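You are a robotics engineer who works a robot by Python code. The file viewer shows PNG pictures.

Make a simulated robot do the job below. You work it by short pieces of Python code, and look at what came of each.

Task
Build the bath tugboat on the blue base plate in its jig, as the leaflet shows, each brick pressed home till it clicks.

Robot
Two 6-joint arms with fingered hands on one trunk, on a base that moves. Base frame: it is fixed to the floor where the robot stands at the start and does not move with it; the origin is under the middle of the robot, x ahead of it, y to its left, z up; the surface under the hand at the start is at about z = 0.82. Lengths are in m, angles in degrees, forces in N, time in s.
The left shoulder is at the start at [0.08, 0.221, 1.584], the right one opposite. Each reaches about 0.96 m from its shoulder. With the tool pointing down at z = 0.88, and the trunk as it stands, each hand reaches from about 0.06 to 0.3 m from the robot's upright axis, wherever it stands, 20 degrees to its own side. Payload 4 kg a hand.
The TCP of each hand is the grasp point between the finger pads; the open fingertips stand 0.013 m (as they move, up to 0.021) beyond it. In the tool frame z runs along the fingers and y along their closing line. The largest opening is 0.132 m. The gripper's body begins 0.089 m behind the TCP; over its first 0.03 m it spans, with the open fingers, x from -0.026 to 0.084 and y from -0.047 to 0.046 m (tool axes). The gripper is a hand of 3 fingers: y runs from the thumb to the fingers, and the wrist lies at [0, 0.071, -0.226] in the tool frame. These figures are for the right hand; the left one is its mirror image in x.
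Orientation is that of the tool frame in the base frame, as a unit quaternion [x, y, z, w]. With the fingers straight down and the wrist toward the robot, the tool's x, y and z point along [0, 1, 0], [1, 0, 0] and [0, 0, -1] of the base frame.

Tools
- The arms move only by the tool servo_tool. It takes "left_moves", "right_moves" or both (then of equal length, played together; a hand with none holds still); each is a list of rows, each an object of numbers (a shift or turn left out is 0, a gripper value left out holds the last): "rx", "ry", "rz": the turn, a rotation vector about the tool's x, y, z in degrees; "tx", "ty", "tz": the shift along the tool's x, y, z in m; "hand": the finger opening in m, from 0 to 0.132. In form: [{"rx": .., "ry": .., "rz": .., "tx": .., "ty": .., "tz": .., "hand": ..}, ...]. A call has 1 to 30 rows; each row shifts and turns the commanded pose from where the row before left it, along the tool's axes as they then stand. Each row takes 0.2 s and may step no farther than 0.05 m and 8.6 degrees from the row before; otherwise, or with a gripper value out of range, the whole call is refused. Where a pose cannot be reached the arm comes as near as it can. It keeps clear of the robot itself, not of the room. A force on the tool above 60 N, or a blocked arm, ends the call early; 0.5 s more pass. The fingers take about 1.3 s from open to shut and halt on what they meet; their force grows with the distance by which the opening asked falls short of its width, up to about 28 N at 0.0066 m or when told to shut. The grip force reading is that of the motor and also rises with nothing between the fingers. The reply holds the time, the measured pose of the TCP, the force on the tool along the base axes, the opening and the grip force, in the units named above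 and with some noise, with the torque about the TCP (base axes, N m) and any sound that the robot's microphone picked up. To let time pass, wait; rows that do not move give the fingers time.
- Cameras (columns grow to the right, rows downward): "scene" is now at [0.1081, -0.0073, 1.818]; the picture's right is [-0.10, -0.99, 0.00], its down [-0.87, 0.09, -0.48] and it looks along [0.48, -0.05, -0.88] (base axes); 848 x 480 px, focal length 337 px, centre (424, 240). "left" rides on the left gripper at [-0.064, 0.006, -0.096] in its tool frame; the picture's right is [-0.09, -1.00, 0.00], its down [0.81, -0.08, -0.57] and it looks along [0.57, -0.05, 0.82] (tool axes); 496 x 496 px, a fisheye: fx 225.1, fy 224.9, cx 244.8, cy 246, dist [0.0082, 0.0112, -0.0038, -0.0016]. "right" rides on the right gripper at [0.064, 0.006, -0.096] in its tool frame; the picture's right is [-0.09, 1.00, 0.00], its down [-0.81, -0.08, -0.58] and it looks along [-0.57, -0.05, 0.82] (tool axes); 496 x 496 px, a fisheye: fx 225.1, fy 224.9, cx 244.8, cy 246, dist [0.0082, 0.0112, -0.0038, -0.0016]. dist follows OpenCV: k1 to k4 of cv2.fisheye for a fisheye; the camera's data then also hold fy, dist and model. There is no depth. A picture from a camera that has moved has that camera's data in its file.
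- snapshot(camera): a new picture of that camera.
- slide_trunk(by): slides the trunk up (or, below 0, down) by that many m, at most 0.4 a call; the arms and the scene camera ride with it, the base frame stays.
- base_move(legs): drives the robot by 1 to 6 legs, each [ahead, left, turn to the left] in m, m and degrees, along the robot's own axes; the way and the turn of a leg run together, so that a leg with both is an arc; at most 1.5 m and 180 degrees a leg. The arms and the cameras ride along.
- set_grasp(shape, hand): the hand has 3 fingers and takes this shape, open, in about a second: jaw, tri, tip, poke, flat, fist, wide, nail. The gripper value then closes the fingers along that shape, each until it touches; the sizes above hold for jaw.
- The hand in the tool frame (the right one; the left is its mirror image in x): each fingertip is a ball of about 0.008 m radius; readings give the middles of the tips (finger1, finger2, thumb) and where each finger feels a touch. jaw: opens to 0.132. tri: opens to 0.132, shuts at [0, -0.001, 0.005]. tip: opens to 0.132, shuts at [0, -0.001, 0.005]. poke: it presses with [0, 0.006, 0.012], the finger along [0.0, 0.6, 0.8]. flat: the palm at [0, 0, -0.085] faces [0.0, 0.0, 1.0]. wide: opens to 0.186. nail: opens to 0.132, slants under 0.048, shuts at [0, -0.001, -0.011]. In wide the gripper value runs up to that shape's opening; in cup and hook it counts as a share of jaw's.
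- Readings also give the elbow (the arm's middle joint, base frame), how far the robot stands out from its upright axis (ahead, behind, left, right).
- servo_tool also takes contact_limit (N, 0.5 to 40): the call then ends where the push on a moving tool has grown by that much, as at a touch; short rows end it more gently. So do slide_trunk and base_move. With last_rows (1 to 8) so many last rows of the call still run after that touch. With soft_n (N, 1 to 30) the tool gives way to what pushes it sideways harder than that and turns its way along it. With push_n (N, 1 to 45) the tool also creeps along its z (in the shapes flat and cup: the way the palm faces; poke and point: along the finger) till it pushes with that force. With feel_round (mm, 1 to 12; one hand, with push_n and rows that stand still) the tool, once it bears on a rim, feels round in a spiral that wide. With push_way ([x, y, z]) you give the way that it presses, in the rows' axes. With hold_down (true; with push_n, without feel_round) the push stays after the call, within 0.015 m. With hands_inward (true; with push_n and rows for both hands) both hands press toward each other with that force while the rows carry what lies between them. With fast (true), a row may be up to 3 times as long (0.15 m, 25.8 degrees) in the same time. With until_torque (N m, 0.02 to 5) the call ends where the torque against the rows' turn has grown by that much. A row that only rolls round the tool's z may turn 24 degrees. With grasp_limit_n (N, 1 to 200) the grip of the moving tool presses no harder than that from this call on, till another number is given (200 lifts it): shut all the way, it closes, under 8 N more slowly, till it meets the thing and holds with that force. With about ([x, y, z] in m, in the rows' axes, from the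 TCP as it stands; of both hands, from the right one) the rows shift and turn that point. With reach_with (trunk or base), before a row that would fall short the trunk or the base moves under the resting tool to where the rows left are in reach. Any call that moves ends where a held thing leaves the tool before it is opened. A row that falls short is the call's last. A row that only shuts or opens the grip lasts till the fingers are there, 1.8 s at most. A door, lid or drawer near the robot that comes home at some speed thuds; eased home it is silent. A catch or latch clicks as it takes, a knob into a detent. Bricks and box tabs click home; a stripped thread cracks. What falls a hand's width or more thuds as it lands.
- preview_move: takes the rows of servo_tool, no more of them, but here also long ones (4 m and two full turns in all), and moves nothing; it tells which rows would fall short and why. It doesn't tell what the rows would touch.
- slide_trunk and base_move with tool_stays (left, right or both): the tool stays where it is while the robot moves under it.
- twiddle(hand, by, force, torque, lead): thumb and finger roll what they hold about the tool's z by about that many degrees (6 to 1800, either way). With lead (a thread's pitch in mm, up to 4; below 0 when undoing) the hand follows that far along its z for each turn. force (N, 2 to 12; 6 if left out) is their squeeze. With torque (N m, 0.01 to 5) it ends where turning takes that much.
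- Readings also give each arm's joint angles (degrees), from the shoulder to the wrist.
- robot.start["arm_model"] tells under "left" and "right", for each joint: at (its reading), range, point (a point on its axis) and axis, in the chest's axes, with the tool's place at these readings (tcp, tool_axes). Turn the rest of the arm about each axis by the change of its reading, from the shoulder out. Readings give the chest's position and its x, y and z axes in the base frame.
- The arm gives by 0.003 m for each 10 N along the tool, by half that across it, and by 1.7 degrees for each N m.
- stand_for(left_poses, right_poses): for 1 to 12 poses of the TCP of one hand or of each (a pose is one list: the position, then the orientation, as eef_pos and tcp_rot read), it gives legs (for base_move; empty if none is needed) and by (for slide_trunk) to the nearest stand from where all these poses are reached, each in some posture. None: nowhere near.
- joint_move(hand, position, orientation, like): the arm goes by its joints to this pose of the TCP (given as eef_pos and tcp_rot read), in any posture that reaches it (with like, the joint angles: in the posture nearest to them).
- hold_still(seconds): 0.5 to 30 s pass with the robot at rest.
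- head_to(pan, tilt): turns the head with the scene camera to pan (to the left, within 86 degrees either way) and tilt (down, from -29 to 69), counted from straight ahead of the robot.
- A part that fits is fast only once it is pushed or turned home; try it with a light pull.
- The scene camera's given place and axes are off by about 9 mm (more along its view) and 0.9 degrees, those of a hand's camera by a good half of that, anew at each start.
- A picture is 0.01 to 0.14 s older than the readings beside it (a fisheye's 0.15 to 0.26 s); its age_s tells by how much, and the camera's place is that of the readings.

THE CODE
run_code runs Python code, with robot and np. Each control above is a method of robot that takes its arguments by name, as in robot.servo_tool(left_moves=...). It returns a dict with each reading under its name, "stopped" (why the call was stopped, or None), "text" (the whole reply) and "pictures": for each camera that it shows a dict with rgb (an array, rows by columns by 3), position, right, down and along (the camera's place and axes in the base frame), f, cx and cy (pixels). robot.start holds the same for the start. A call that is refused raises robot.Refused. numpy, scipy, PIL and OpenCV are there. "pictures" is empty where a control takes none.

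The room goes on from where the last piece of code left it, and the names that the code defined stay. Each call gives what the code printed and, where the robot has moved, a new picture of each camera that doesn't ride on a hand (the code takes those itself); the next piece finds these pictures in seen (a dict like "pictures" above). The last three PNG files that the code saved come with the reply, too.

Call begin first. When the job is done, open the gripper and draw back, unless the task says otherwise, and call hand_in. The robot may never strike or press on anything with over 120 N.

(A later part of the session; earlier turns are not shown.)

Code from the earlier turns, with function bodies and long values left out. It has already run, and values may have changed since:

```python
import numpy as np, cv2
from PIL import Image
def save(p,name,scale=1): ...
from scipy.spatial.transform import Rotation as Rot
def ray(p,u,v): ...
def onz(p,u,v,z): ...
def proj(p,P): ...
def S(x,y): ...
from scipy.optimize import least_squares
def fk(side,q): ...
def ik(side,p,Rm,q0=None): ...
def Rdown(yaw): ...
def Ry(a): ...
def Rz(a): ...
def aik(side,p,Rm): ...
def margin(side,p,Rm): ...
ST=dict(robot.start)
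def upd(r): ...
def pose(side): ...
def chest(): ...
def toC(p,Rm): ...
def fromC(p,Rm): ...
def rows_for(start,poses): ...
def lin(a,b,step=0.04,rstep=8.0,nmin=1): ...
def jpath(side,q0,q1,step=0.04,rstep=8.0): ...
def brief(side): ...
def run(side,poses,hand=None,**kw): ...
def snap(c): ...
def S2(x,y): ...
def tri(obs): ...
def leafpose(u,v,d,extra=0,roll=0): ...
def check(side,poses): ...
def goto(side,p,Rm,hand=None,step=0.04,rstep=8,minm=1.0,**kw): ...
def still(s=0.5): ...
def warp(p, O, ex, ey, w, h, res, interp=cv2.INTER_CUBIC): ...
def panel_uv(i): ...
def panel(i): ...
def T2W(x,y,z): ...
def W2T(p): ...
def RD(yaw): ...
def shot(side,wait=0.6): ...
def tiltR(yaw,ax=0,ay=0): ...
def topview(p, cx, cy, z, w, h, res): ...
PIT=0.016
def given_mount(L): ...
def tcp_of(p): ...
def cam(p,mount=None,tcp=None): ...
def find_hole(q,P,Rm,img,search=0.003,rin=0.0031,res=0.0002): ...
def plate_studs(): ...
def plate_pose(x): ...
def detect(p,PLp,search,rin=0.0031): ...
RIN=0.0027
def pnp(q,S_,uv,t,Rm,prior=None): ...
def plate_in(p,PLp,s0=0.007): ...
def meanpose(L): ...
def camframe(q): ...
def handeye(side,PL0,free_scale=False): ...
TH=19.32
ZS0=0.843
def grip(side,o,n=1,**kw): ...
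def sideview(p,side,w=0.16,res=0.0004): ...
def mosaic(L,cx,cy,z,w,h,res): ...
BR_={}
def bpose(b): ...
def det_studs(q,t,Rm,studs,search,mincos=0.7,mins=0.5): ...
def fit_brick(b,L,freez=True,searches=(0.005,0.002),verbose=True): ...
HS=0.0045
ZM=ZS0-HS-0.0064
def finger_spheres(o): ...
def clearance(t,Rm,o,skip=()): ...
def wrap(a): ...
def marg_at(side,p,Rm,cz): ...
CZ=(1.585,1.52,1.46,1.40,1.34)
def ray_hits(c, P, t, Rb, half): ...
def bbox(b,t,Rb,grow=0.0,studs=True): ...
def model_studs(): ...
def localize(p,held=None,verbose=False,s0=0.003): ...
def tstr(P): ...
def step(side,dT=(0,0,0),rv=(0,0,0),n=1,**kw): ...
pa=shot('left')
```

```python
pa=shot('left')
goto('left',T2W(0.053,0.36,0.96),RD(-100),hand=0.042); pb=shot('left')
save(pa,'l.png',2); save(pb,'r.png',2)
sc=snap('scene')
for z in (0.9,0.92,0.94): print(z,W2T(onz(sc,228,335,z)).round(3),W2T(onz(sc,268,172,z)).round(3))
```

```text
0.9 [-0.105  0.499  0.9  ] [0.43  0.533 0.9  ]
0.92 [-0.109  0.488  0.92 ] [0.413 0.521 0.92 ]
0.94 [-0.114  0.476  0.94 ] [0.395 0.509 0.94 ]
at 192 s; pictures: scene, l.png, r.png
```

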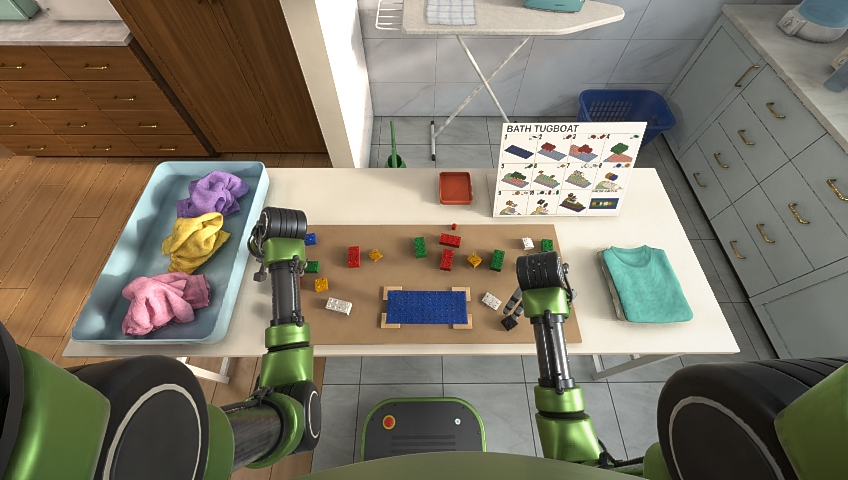

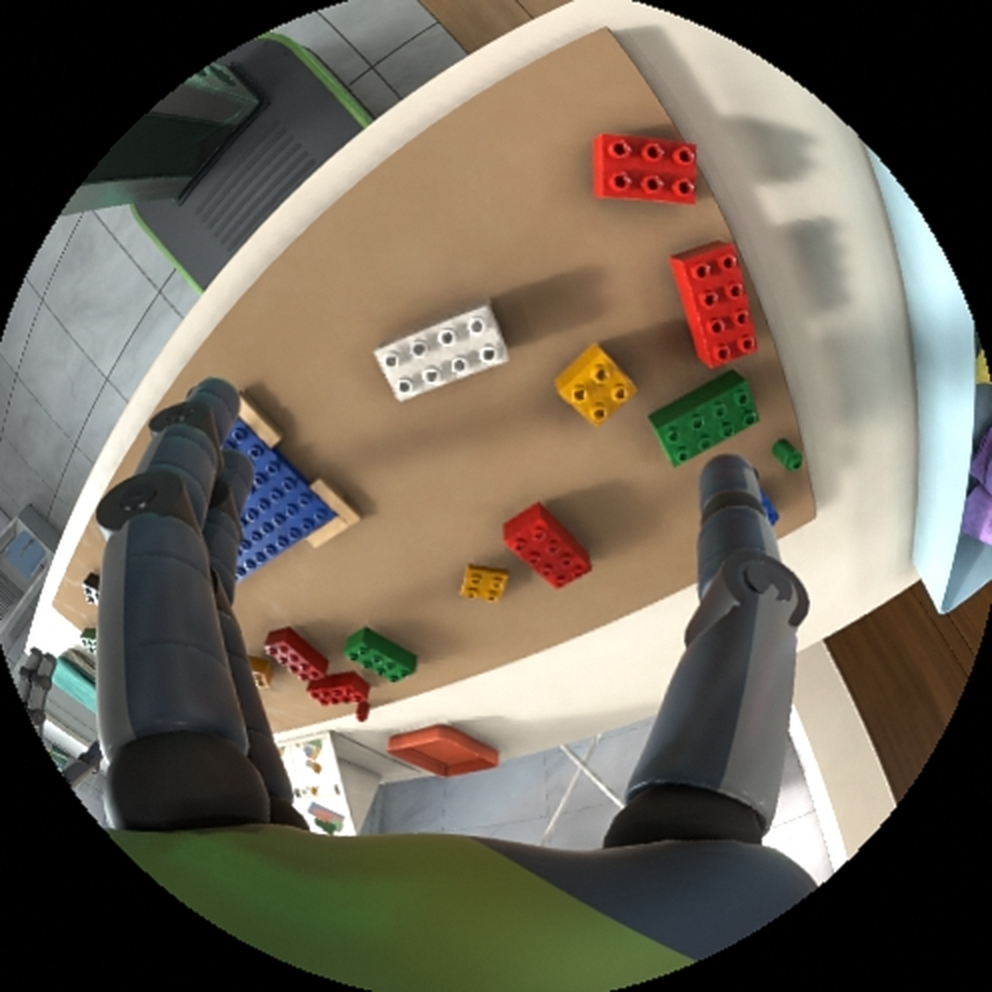

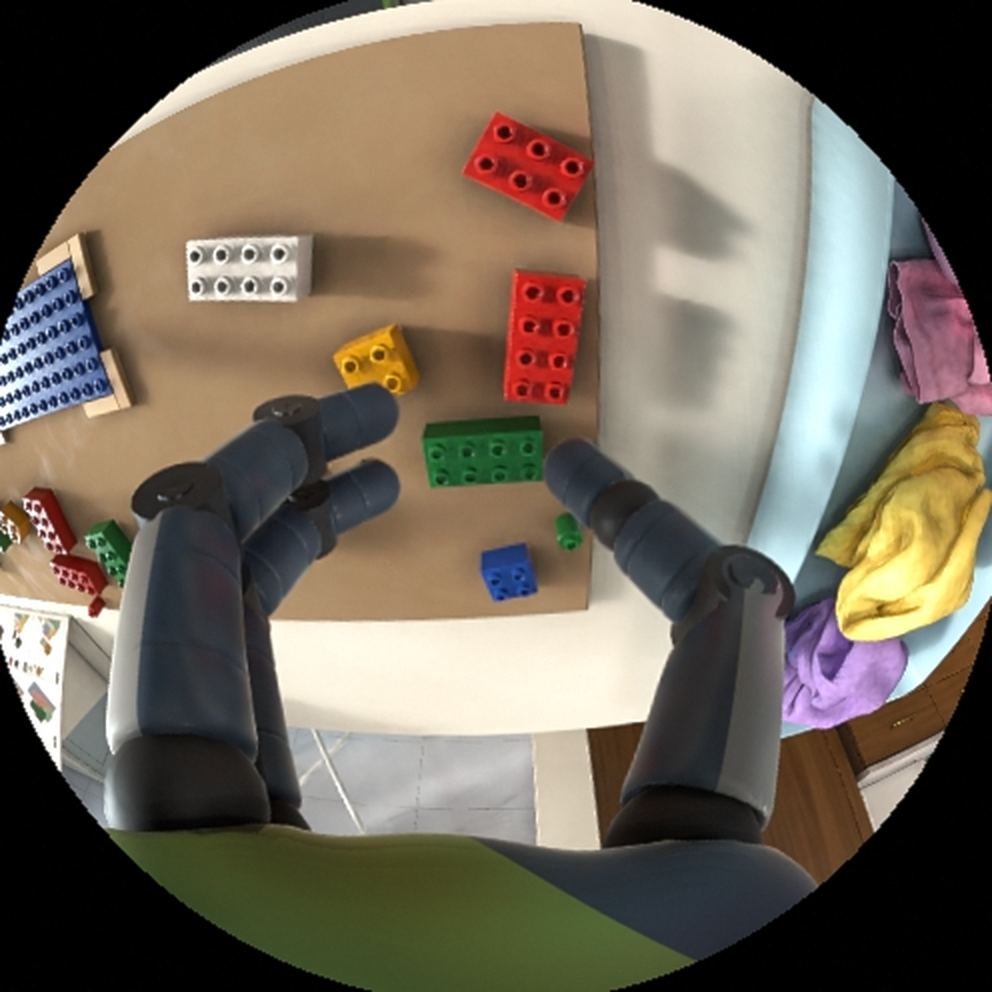

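```python
def tcpm(p): return meanpose([tcp_of(p),p['tcp']])
def toolcam(p): return cam(p,tcp=(np.zeros(3),np.eye(3)))
def fit_rel(p,b,t,Rm,searches=(0.004,0.0015),sig_t=(0.01,0.01,0.0005),sig_r=(0.3,0.3,10),mincos=0.55,verbose=False):
    """pose of the piece (centre of the stud tops) in the tool frame, with priors"""
    q=toolcam(p); t0,R0_=t,Rm
    for search in searches:
        D=det_studs(q,t,Rm,b['studs'],search,mincos,0.5)
        if len(D)==0: print('fit_rel: none seen'); return t0,R0_,0,9
        def f(x): return np.r_[((proj(q,t0+x[:3]+D[:,:3]@(Rot.from_rotvec(x[3:]).as_matrix()@R0_).T)-D[:,3:5])/0.25).ravel(),x[:3]/np.array(sig_t),x[3:]/np.radians(sig_r)]
        s=least_squares(f,np.zeros(6),loss='soft_l1',f_scale=2,x_scale=1e-3)
        t,Rm=t0+s.x[:3],Rot.from_rotvec(s.x[3:]).as_matrix()@R0_
    res=0.25*np.sqrt(np.mean(s.fun[:-6]**2))
    if verbose: print('  studs',len(D),'res %.2f'%res,relstr((t,Rm)))
    return t,Rm,len(D),res
def relstr(P):
    t,Rm=P
    return 'in tool mm %s yaw %.2f tilt(x,y) %s'%((t*1000).round(2),(np.degrees(np.arctan2(Rm[1,0],Rm[0,0]))+45)%90-45,np.degrees(Rm[:2,2]).round(2))
def inv(P): return -P[1].T@P[0],P[1].T
def mul(A,B): return A[0]+A[1]@B[0],A[1]@B[1]
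def look_brick(side,b,searches=(0.005,0.0015)):
    p=shot(side); T=tcpm(p); r0=mul(inv(T),bpose(b))
    t,Rm,n,res=fit_rel(p,b,*r0,searches=searches,sig_r=(0.1,0.1,10),verbose=True)
    if n:
        w,Rw=mul(T,(t,Rm)); w=W2T(w); b['x'],b['y']=w[:2]; b['yaw']=np.degrees(np.arctan2(Rw[1,0],Rw[0,0]))-TH; b['zseen']=w[2]
    return p,T,(t,Rm)
def correct(side,T,G,**kw):
    """move so that the tool, now truly at T, comes to G"""
    cur=pose(side); return run(side,lin(cur,mul(cur,mul(inv(T),G)),kw.pop('step',0.03),8,kw.pop('n',1)),**kw)
def grasp_pose(b,psi,gz,off=(0,0)):
    k=np.round((psi-b['yaw'])/90); ps=b['yaw']+90*k if b['kind']!='r' else psi
    Rm=RD(ps); return T2W(b['x'],b['y'],gz)+Rm[:,0]*off[0]+Rm[:,1]*off[1],Rm
def width(b,psi):
    k=int(np.round((psi-b['yaw'])/90)); return (b['nx'] if k%2==0 else b['ny'])*PIT
def wire(b,t,Rm,hs=None):
    hs=HS if hs is None else hs
    hx,hy=b['nx']*PIT/2-0.0001,b['ny']*PIT/2-0.0001; L=[]
    c=np.array([[hx,hy],[-hx,hy],[-hx,-hy],[hx,-hy],[hx,hy]])
    s=np.linspace(0,1,12)[:,None]; a=np.linspace(0,2*np.pi,25)
    for z in (-hs,-hs-b['h']):
        if b['kind']=='r': L.append(np.c_[hx*np.cos(a),hx*np.sin(a),a*0+z]); continue
        for i in range(4): L.append(np.c_[c[i]*(1-s)+c[i+1]*s,np.full(12,z)])
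    if b['kind']!='r':
        for i in range(4): L.append(np.array([[*c[i],-hs],[*c[i],-hs-b['h']]]))
    for st in b['studs']: L.append(st+np.c_[0.0047*np.cos(a),0.0047*np.sin(a),a*0])
    return [t+l@Rm.T for l in L]
def zoom(q,P,half=80,sc=6,wires=(),cols=((255,255,0),(0,255,255),(255,0,255)),gam=0.75):
    c=proj(q,P); x0=int(np.clip(c[0]-half,0,496-2*half)); y0=int(np.clip(c[1]-half,0,496-2*half))
    im=cv2.resize(q['rgb'][y0:y0+2*half,x0:x0+2*half],None,fx=sc,fy=sc,interpolation=cv2.INTER_CUBIC)
    im=(255*(im/255.)**gam).astype(np.uint8)
    for W_,col in zip(wires,cols):
        for l in W_:
            uv=(proj(q,l)-[x0,y0]+0.5)*sc-0.5; cv2.polylines(im,[(uv*16).astype(np.int32)],False,col,1,cv2.LINE_AA,4)
    return im
def approach(side,name,psi,gz=None,off=(0,0),extra=0.010,hover=0.04):
    b=BR_[name]; gz=ZM+0.0205 if gz is None else gz; w=width(b,psi)
    G=grasp_pose(b,psi,gz,off); print('clearance',clearance(*G,w+extra,(name,)))
    goto(side,G[0]+[0,0,hover],G[1],hand=w+extra)
    p,T,rel=look_brick(side,b)
    G=grasp_pose(b,psi,gz+0.02,off); correct(side,T,G)
    p,T,rel=look_brick(side,b)
    G=grasp_pose(b,psi,gz,off); correct(side,T,G,step=0.005,contact_limit=5)
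    for k in range(3):
        p,T,rel=look_brick(side,b); G=grasp_pose(b,psi,gz-(b['z']-b['zseen']),off); e=mul(inv(T),G)
        if np.abs(e[0]).max()<0.0007 and np.degrees(Rot.from_matrix(e[1]).magnitude())<0.7 or k==2: break
        correct(side,T,G)
    print('grasp error mm',(e[0]*1000).round(2),'zseen %.4f'%b['zseen']); return p,rel
p,rel=approach('left','R1',-98); brief('left')
Image.fromarray(zoom(toolcam(p),rel[0],90,6,[wire(BR_['R1'],*rel)])).save('w0.png')
Image.fromarray(zoom(toolcam(p),rel[0],90,6)).save('w1.png')
```

```text
clearance (np.float64(0.014924640855205527), 'Y1')
  studs 8 res 0.09 in tool mm [ 0.33 -2.79 35.74] yaw -0.55 tilt(x,y) [0.03 0.06]
  studs 8 res 0.12 in tool mm [ 0.79 -0.02 18.1 ] yaw 0.25 tilt(x,y) [-0.21 -0.19]
  studs 8 res 0.19 in tool mm [-1.29  0.67 -3.31] yaw 0.15 tilt(x,y) [-0.19 -0.22]
  studs 8 res 0.11 in tool mm [ 0.47 -0.48 -4.09] yaw -0.21 tilt(x,y) [0.46 0.35]
  studs 8 res 0.10 in tool mm [ 0.38  0.1  -3.27] yaw 0.35 tilt(x,y) [-0.28 -0.15]
grasp error mm [ 0.39  0.11 -0.07] zseen 0.8557
left t 199.2 p [0.6142 0.295  0.8522] yaw -79.0 z [-0.006  0.001 -1.   ] F [0.3, 0.4, 0.4] open 0.0403 grip 0.0 q [13.0, 3.1, 0.0, 82.1, -38.9, -72.2, -104.4] stopped None
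at 199 s; pictures: scene, w0.png, w1.png
```

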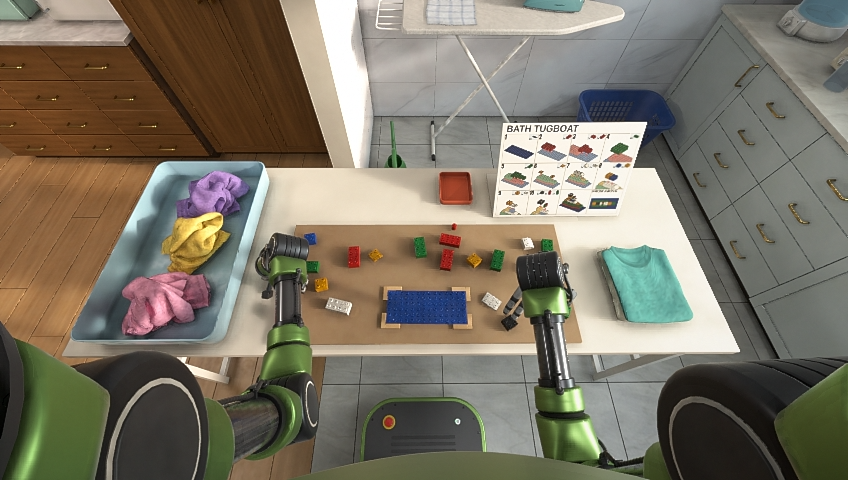

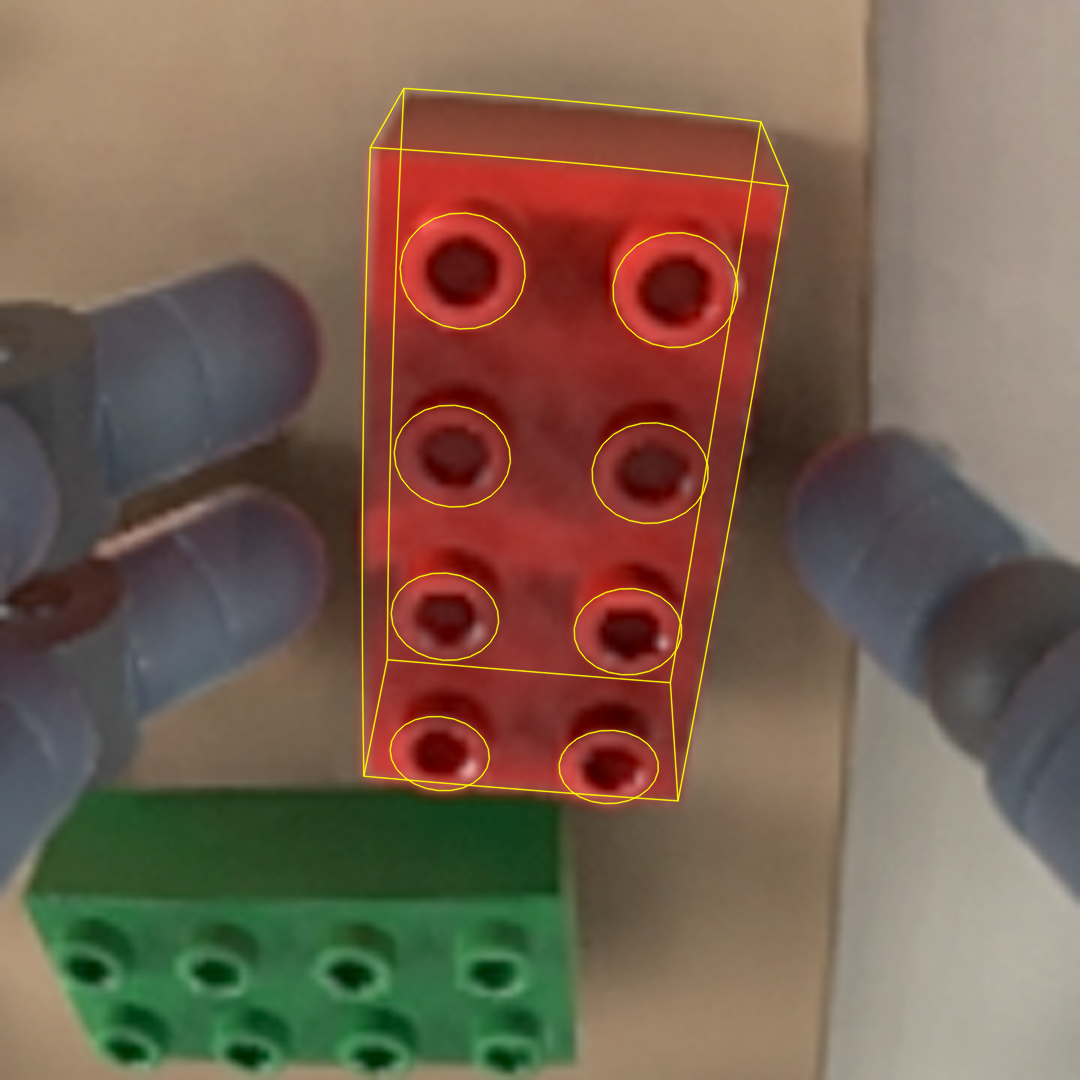

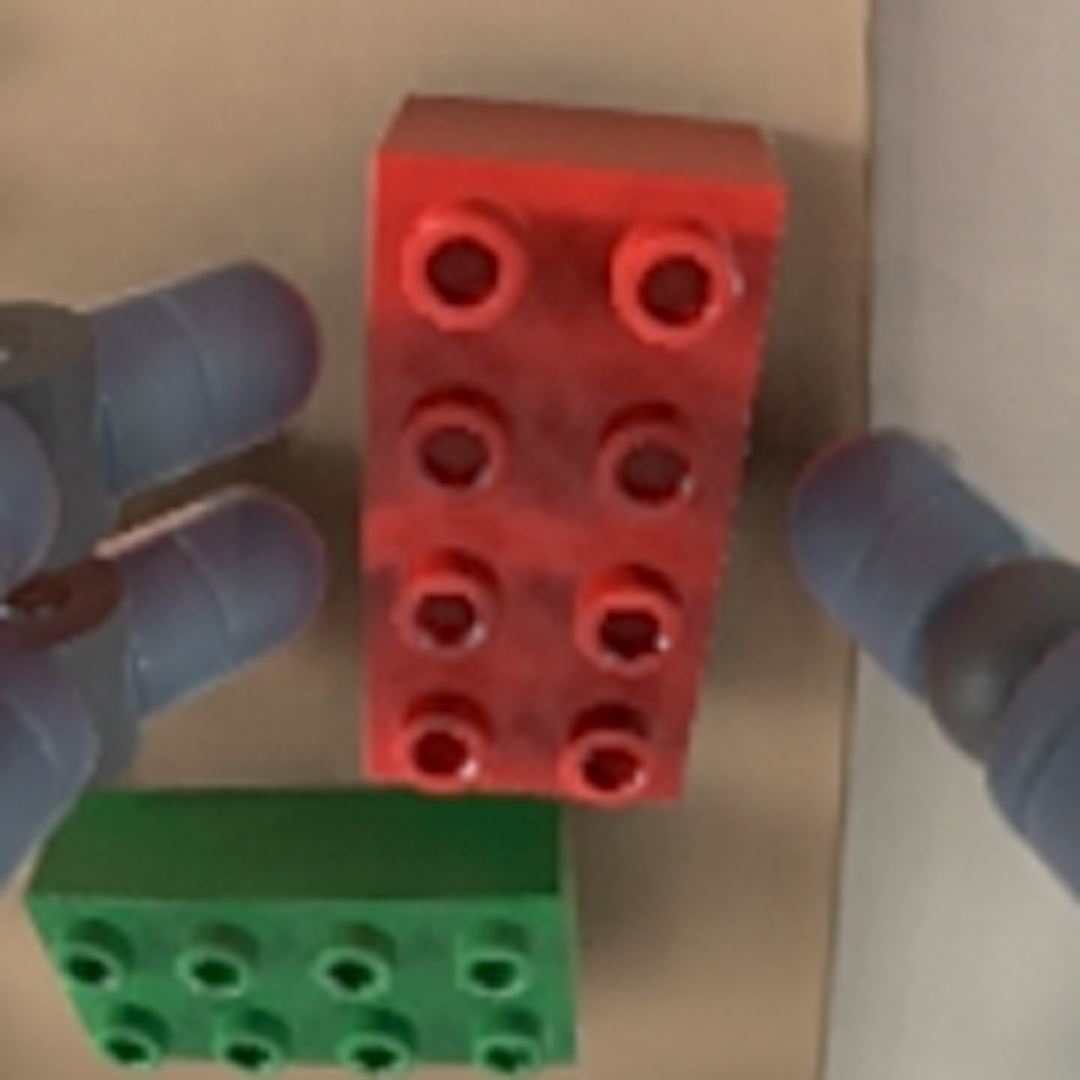

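```python
HS=0.0034; ZM=ZS0-HS-0.0064; ZP=ZS0-HS
HELD={}
def inhand(side,p=None,verbose=True):
    b,(t,Rm)=HELD[side]; p=shot(side) if p is None else p
    t,Rm,n,res=fit_rel(p,b,t,Rm,searches=(0.003,0.001),sig_t=(0.005,0.005,0.001),sig_r=(2,2,5),verbose=verbose)
    if n: HELD[side]=(b,(t,Rm))
    return p
def tell(r,side):
    print(' | '.join(l for l in r['text'].split('\n') if not l.startswith(('left_' if side=='right' else 'right_','chest','head','stands','robot x','trunk',side+'_elbow',side+'_joint',side+'_tcp',side+'_shape'))))
r=grip('left',0.0,3,grasp_limit_n=20); tell(r,'left')
HELD['left']=(BR_['R1'],rel); p=inhand('left')
step('left',(0,0,0.05),n=4); BR_['R1']['on']='hand'; p=inhand('left'); brief('left')
Image.fromarray(zoom(toolcam(p),rel[0],90,6,[wire(BR_['R1'],*HELD['left'][1])])).save('w0.png')
```

```text
time: 201.1 | left_eef_pos: [0.6137, 0.2937, 0.8538] | left_force: [0.6, -0.5, -0.2] | left_mean force: [-0.11, -1.18, 3.03] | left_torque: [-0.03, 0.03, -0.02] | left_opening: 0.0211 | left_grip_force: 19.3 | left_fingertips: [[-0.0129, 0.0178, 0.0045], [0.012, 0.0181, 0.0052], [0.0003, -0.0179, 0.0026]] | left joints allow a turn about the tool's z of: [50.0, -90.0]
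  studs 8 res 0.16 in tool mm [ 0.37  0.26 -3.38] yaw 0.06 tilt(x,y) [-0.17  2.81]
  studs 8 res 0.17 in tool mm [ 0.47  0.41 -3.25] yaw -0.03 tilt(x,y) [-0.35  3.08]
left t 203.5 p [0.6144 0.2937 0.9009] yaw -79.0 z [-0.006  0.001 -1.   ] F [0.4, -0.5, -0.7] open 0.0199 grip 20.1 q [13.0, 2.0, 0.0, 91.4, -37.5, -78.7, -109.7] stopped None
at 204 s; pictures: scene, w0.png
```

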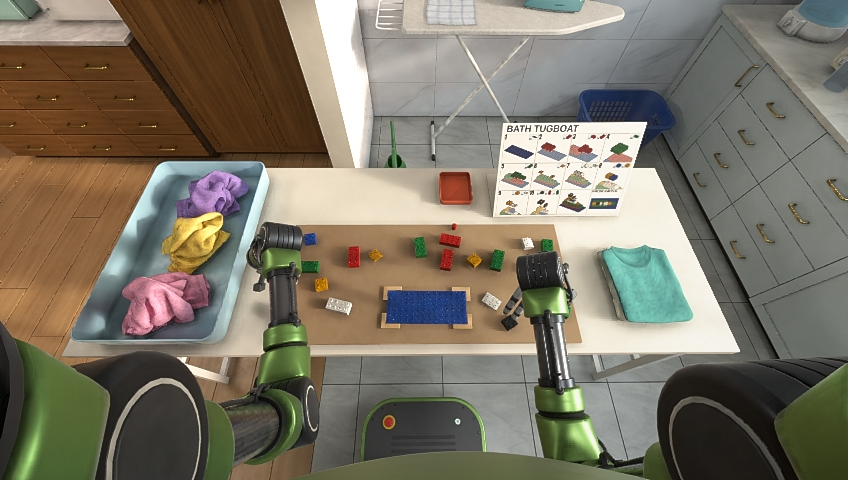

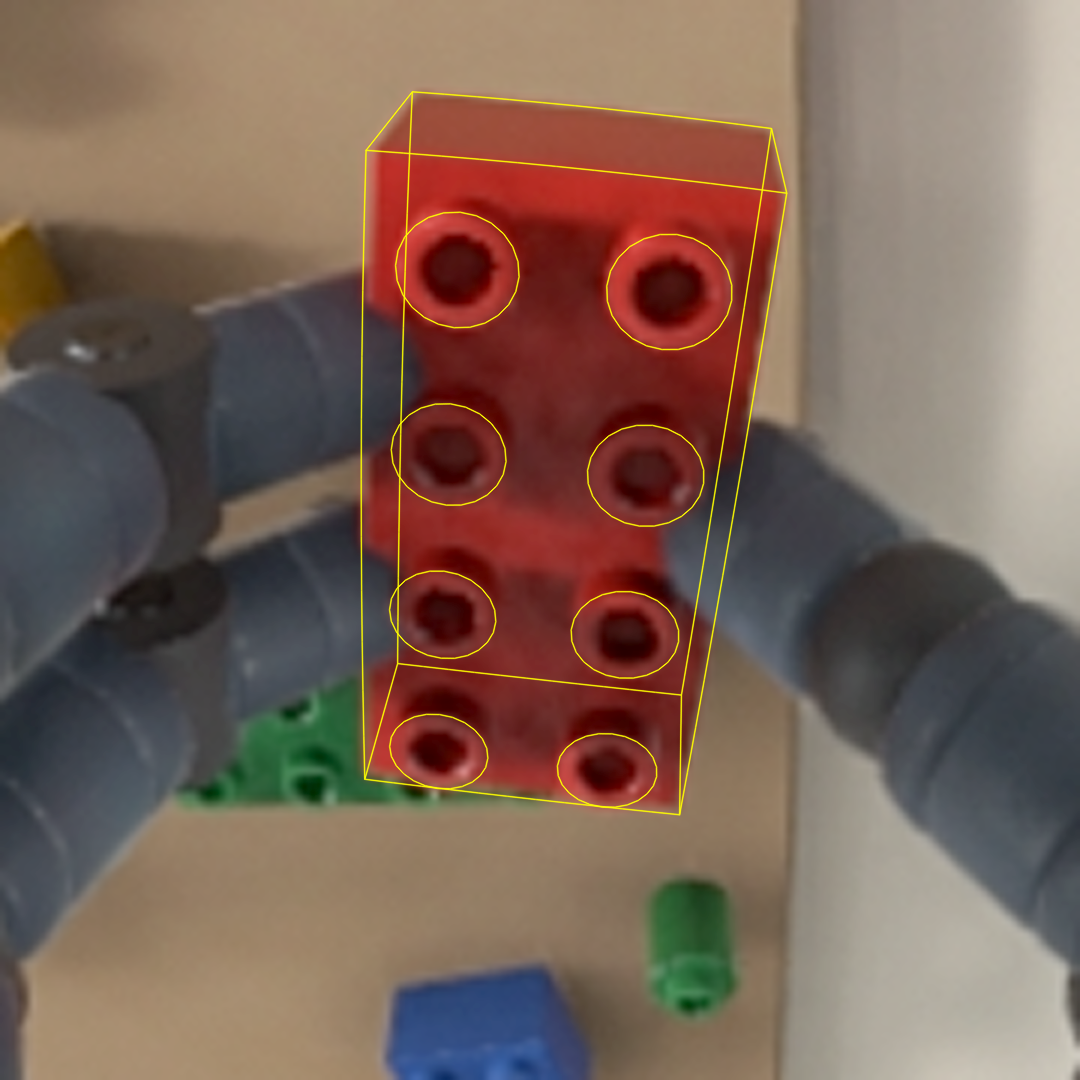

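```python
step('left',(0,0,-0.042),n=4)
for F in (12,8,5,3):
    r=grip('left',0.0,5,grasp_limit_n=F); print(F,ST['left_opening'],ST['left_grip_force'],ST['left_fingertips'],ST['stopped']); p=inhand('left')
tell(r,'left')
Image.fromarray(zoom(toolcam(p),rel[0],90,6,[wire(BR_['R1'],*HELD['left'][1])])).save('w0.png')
```

```text
12 0.0204 11.9 [[-0.012, 0.0172, 0.0065], [0.0119, 0.0182, 0.0059], [0.0, -0.019, 0.0031]] None
  studs 8 res 0.13 in tool mm [ 0.53  0.04 -3.  ] yaw 0.18 tilt(x,y) [-0.45  2.57]
8 0.0194 8.3 [[-0.012, 0.0172, 0.0065], [0.0119, 0.0182, 0.0059], [0.0002, -0.0193, 0.0035]] None
  studs 8 res 0.18 in tool mm [ 0.56 -0.47 -2.68] yaw 0.02 tilt(x,y) [-0.59  2.42]
5 0.0194 4.3 [[-0.012, 0.0172, 0.0065], [0.0119, 0.0182, 0.0059], [0.0001, -0.0195, 0.0037]] None
  studs 8 res 0.20 in tool mm [ 0.66 -0.54 -2.4 ] yaw 0.08 tilt(x,y) [-0.74  2.42]
3 0.0188 2.9 [[-0.012, 0.0172, 0.0065], [0.0117, 0.0188, 0.0064], [0.0001, -0.0195, 0.0037]] None
  studs 8 res 0.15 in tool mm [ 0.53 -0.31 -2.21] yaw 0.15 tilt(x,y) [-0.73  2.13]
time: 211.2 | left_eef_pos: [0.6121, 0.2948, 0.8596] | left_force: [-0.2, 0.0, -0.9] | left_mean force: [-0.26, 0.14, 0.1] | left_torque: [0.01, -0.03, 0.04] | left_opening: 0.0188 | left_grip_force: 2.9 | left_fingertips: [[-0.012, 0.0172, 0.0065], [0.0117, 0.0188, 0.0064], [0.0001, -0.0195, 0.0037]] | left_touch: [[-0.0126, 0.0156, 0.0058], [0.0121, 0.0151, 0.0064], [-0.0003, -0.0153, 0.0041]] | left joints allow a turn about the tool's z of: [50.0, -80.0]
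at 212 s; pictures: scene, w0.png
```

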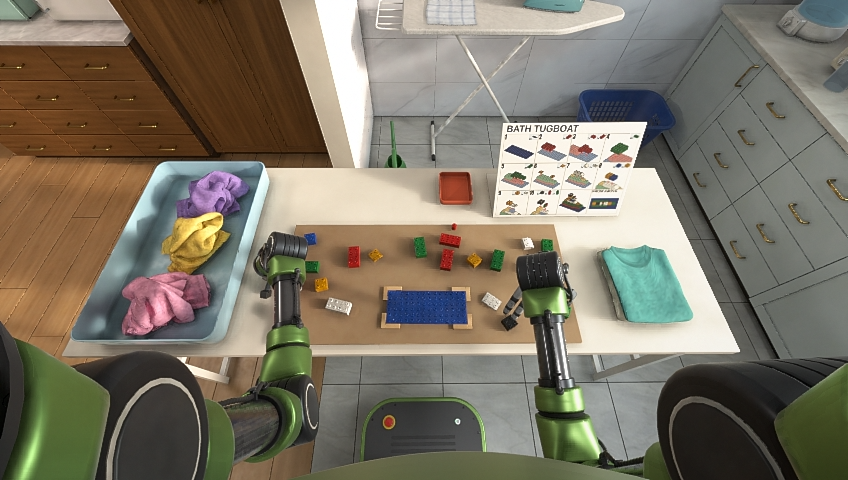

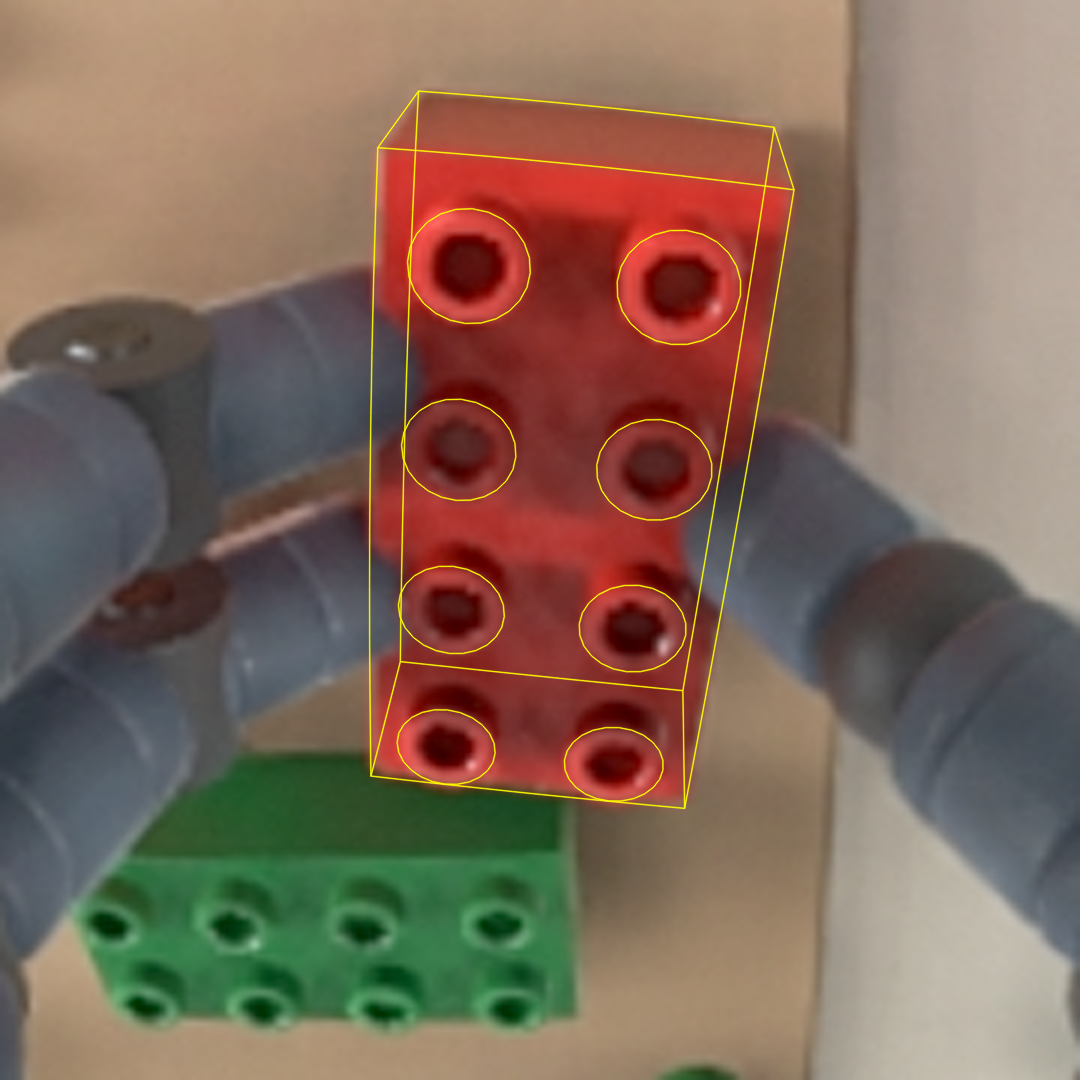

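```python
r=step('left',(0,0,-0.009),n=6,contact_limit=2.5); tell(r,'left'); p=inhand('left')
r=grip('left',0.04,3); tell(r,'left'); p=inhand('left')
for F in (1.5,3,5,8):
    r=grip('left',0.0,6,grasp_limit_n=F); print(F,ST['left_opening'],ST['left_grip_force'],ST['left_fingertips'],r.get('left_touch'),r.get('left_mean force')); p=inhand('left')
Image.fromarray(zoom(toolcam(p),rel[0],90,6,[wire(BR_['R1'],*HELD['left'][1])])).save('w0.png')
```

```text
time: 213.6 | left_eef_pos: [0.6129, 0.2936, 0.8536] | left_force: [-0.7, -0.9, 4.0] | left_torque: [-0.02, 0.01, -0.01] | left_opening: 0.0223 | left_grip_force: 3.1 | left_fingertips: [[-0.0124, 0.0182, 0.0049], [0.0117, 0.0184, 0.0058], [0.0004, -0.0223, 0.0039]] | left joints allow a turn about the tool's z of: [50.0, -90.0]
  studs 8 res 0.13 in tool mm [ 0.37 -1.75 -2.21] yaw -0.11 tilt(x,y) [0.26 0.51]
time: 216.6 | left_eef_pos: [0.6127, 0.2934, 0.8531] | left_force: [-0.3, -0.2, 0.6] | left_mean force: [-0.1, -0.37, 0.97] | left_torque: [-0.02, 0.0, -0.01] | left_opening: 0.0378 | left_grip_force: 0.1 | left_fingertips: [[-0.0119, 0.0278, 0.006], [0.012, 0.0278, 0.0062], [-0.0001, -0.0282, 0.0047]] | left joints allow a turn about the tool's z of: [50.0, -80.0]
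  studs 8 res 0.14 in tool mm [ 0.73 -1.38 -1.89] yaw -0.17 tilt(x,y) [-0.32 -0.17]
1.5 0.0206 1.4 [[-0.0124, 0.0193, 0.0051], [0.0119, 0.0191, 0.0057], [0.0001, -0.0157, 0.0027]] [None, None, [0.0001, -0.0168, 0.0088]] [-0.67, -1.67, 8.73]
fit_rel: none seen
3 0.0194 2.8 [[-0.0115, 0.0172, 0.0041], [0.0115, 0.0183, 0.0039], [-0.0001, -0.0151, 0.003]] [None, None, [-0.0004, -0.015, 0.0081]] [-0.57, -3.05, 13.79]
fit_rel: none seen
5 0.0193 5.4 [[-0.0115, 0.0164, 0.0054], [0.0122, 0.017, 0.0042], [-0.0001, -0.0151, 0.003]] [[-0.0116, 0.0147, 0.013], [0.0075, 0.0153, 0.0119], [-0.0001, -0.0162, 0.0128]] [-0.9, -2.6, 14.6]
fit_rel: none seen
8 0.0187 8.0 [[-0.0115, 0.0164, 0.0054], [0.0117, 0.0175, 0.0046], [-0.0005, -0.0144, 0.0022]] [[-0.012, 0.0158, 0.0134], [0.0121, 0.0165, 0.0137], [0.0005, -0.0164, 0.0133]] [-1.51, -1.36, 17.05]
fit_rel: none seen
at 226 s; pictures: scene, w0.png
```

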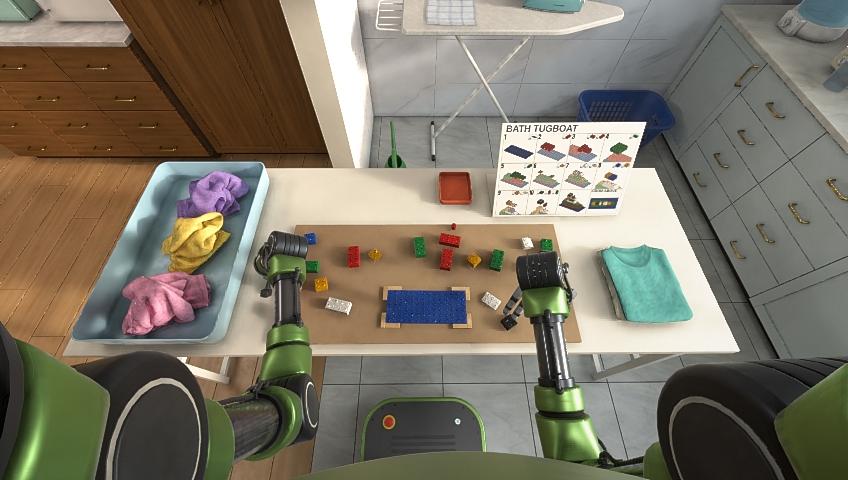

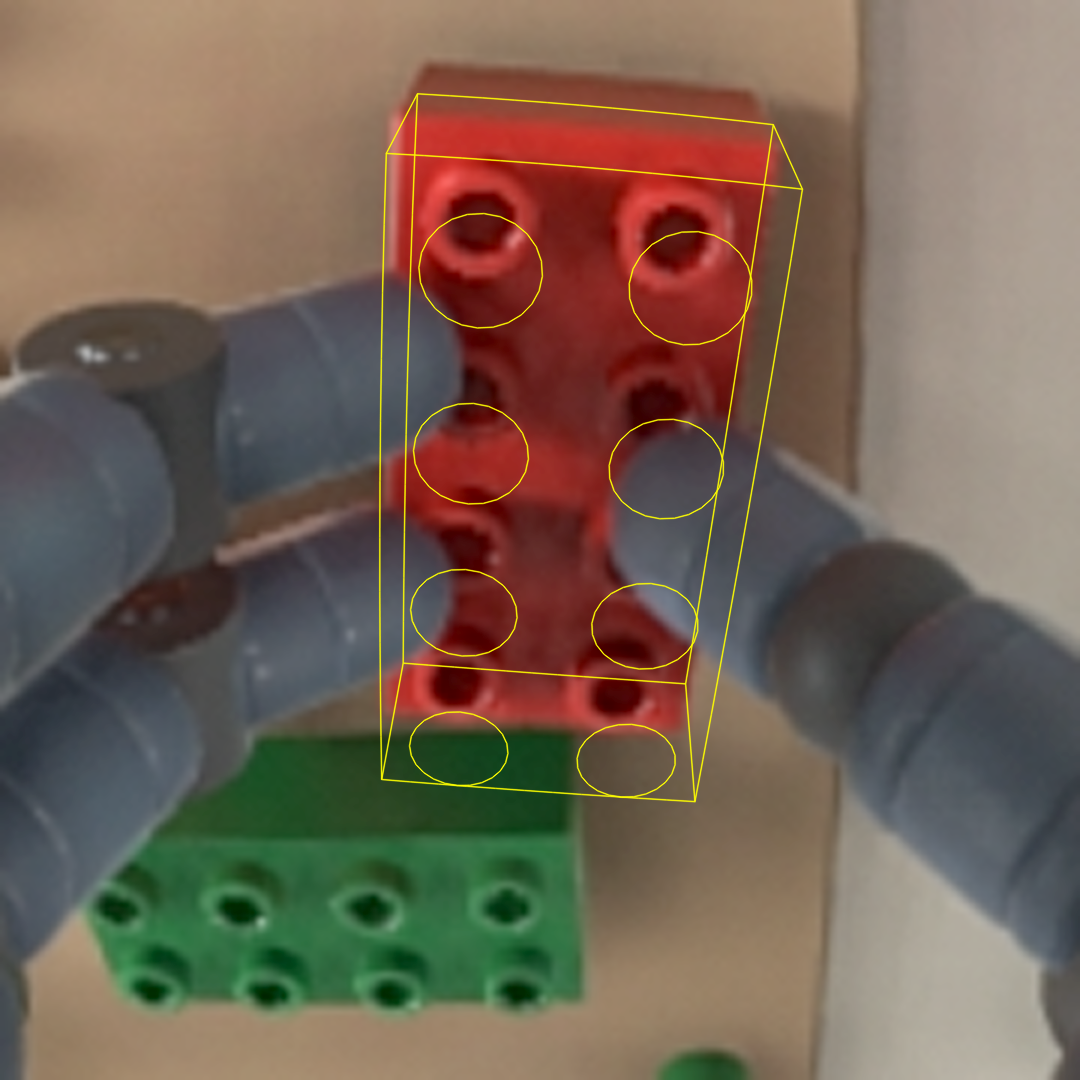

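```python
brief('left'); pbad=p
r=grip('left',0.042,3); tell(r,'left'); popen=shot('left')
def tipwires(q,tips,r=0.008):
    L=[]; a=np.linspace(0,2*np.pi,40)
    for c in tips:
        d=c-q['position']; d/=np.linalg.norm(d); u=np.cross(d,[0,1,0]); u/=np.linalg.norm(u); v=np.cross(d,u)
        L.append(c+r*(np.cos(a)[:,None]*u+np.sin(a)[:,None]*v))
    return L
b=BR_['R1']; ims=[]
for pp in (pbad,popen):
    r0=mul(inv(tcpm(pp)),bpose(b)); print(tstr(tcpm(pp)),relstr(r0))
    t,Rm,n,res=fit_rel(pp,b,*r0,sig_t=(0.005,0.005,0.003),sig_r=(2,2,5),verbose=True)
    q=toolcam(pp); ims.append(zoom(q,np.zeros(3),75,5,[wire(b,t,Rm),tipwires(q,pp['tips'])]))
Image.fromarray(np.hstack(ims)).save('w0.png')
```

```text
left t 225.6 p [0.6131 0.2934 0.8616] yaw -79.0 z [-0.     0.004 -1.   ] F [-2.6, -2.3, 22.2] open 0.0187 grip 8.4 q [13.0, 2.9, 0.0, 83.7, -38.6, -73.1, -105.2] stopped None
time: 227.6 | left_eef_pos: [0.6152, 0.2949, 0.8635] | left_force: [0.9, 2.3, 7.7] | left_mean force: [0.64, 0.08, 4.89] | left_torque: [0.31, 0.0, -0.07] | left_opening: 0.0422 | left_grip_force: 0.1 | left_fingertips: [[-0.0119, 0.0289, 0.0047], [0.0122, 0.0284, 0.0053], [0.0, -0.0311, 0.0044]] | left_touch: [-, -, [-0.0023, -0.0308, 0.0071]] | left joints allow a turn about the tool's z of: [50.0, -80.0]
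T [ 52.85 388.73 861.98] yaw -98.24 zaxis [0.09 0.26] in tool mm [ 1.21 -0.66  6.18] yaw 0.34 tilt(x,y) [ 0.06 -0.27]
  studs 7 res 0.22 in tool mm [-0.05 -0.41  6.9 ] yaw -0.06 tilt(x,y) [-0.55 -1.44]
T [ 54.43 389.81 863.32] yaw -98.37 zaxis [0.08 0.6 ] in tool mm [-0.19  0.68  7.51] yaw 0.21 tilt(x,y) [-0.01 -0.61]
fit_rel: none seen
at 228 s; pictures: scene, w0.png
```

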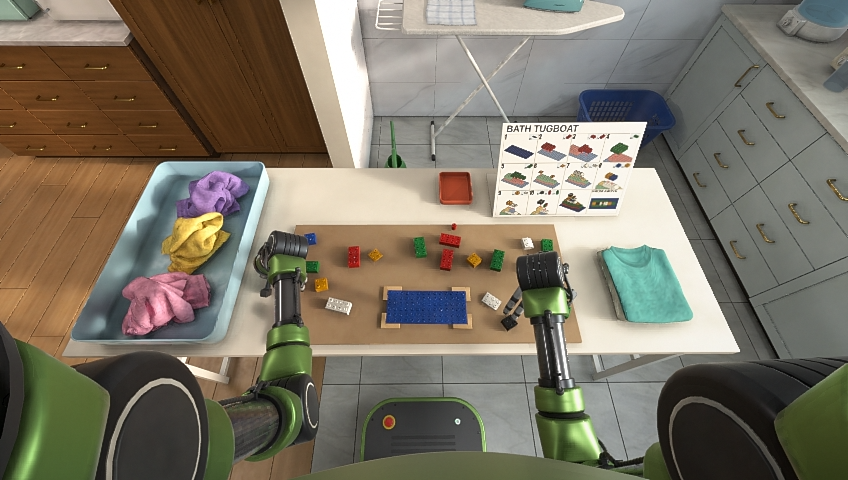

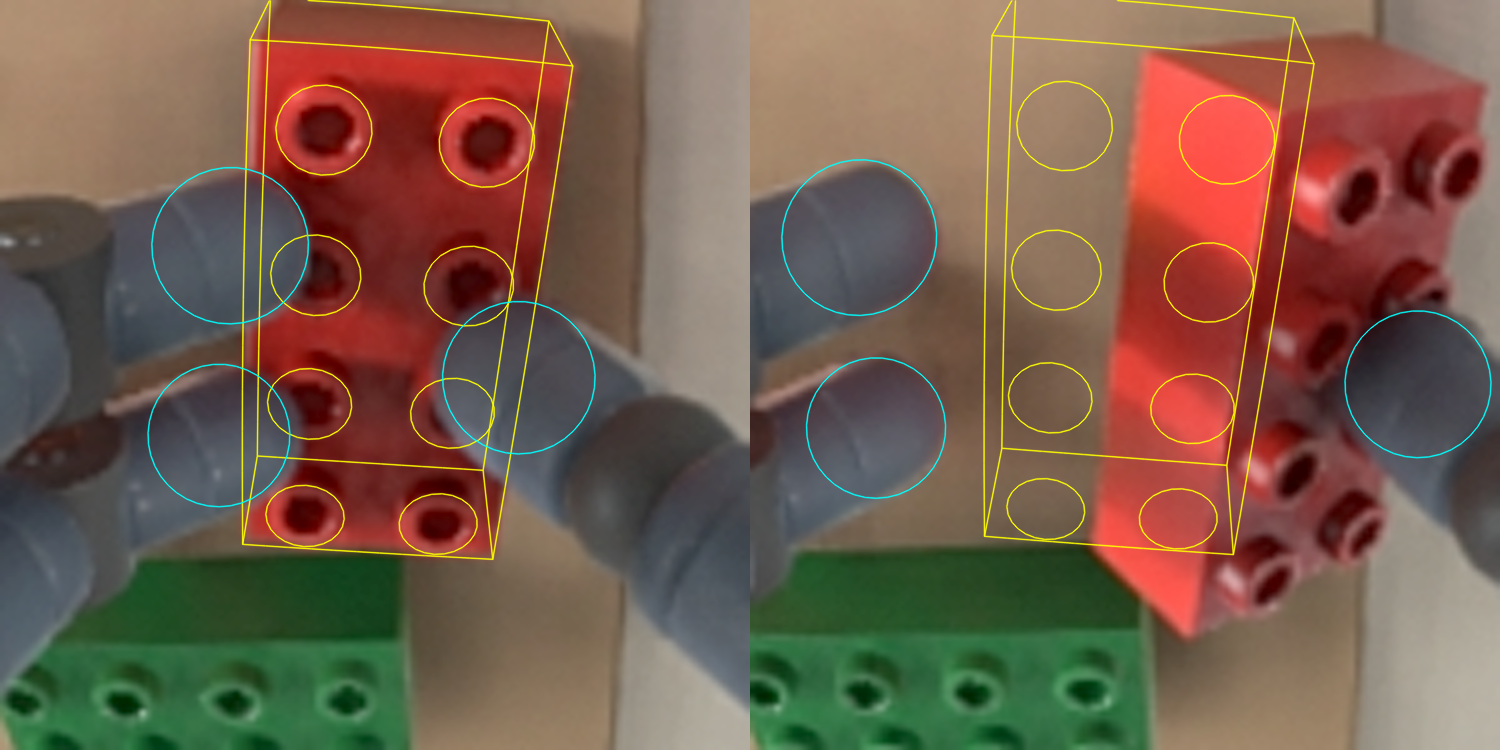

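```python
r=upd(robot.servo_tool(left_moves=[dict(ty=0.0015,tz=-0.0015)]*7+[dict(tz=-0.003)]*6)); tell(r,'left')
BR_['R1']['on']='mat'; b=BR_['R1']; b['z']=ZM+b['h']+HS
p=shot('left'); q=cam(p)
Image.fromarray(zoom(q,bpose(b)[0],90,5,[wire(b,*bpose(b))])).save('w0.png')
```

```text
time: 232.7 | left_eef_pos: [0.6144, 0.2832, 0.8806] | left_force: [0.7, 0.0, 0.0] | left_torque: [0.01, 0.01, -0.02] | left_opening: 0.0411 | left_grip_force: 0.1 | left_fingertips: [[-0.0119, 0.0289, 0.0047], [0.0122, 0.0284, 0.0053], [-0.0008, -0.0303, 0.0044]] | left joints allow a turn about the tool's z of: [50.0, -70.0]
at 233 s; pictures: scene, w0.png
```

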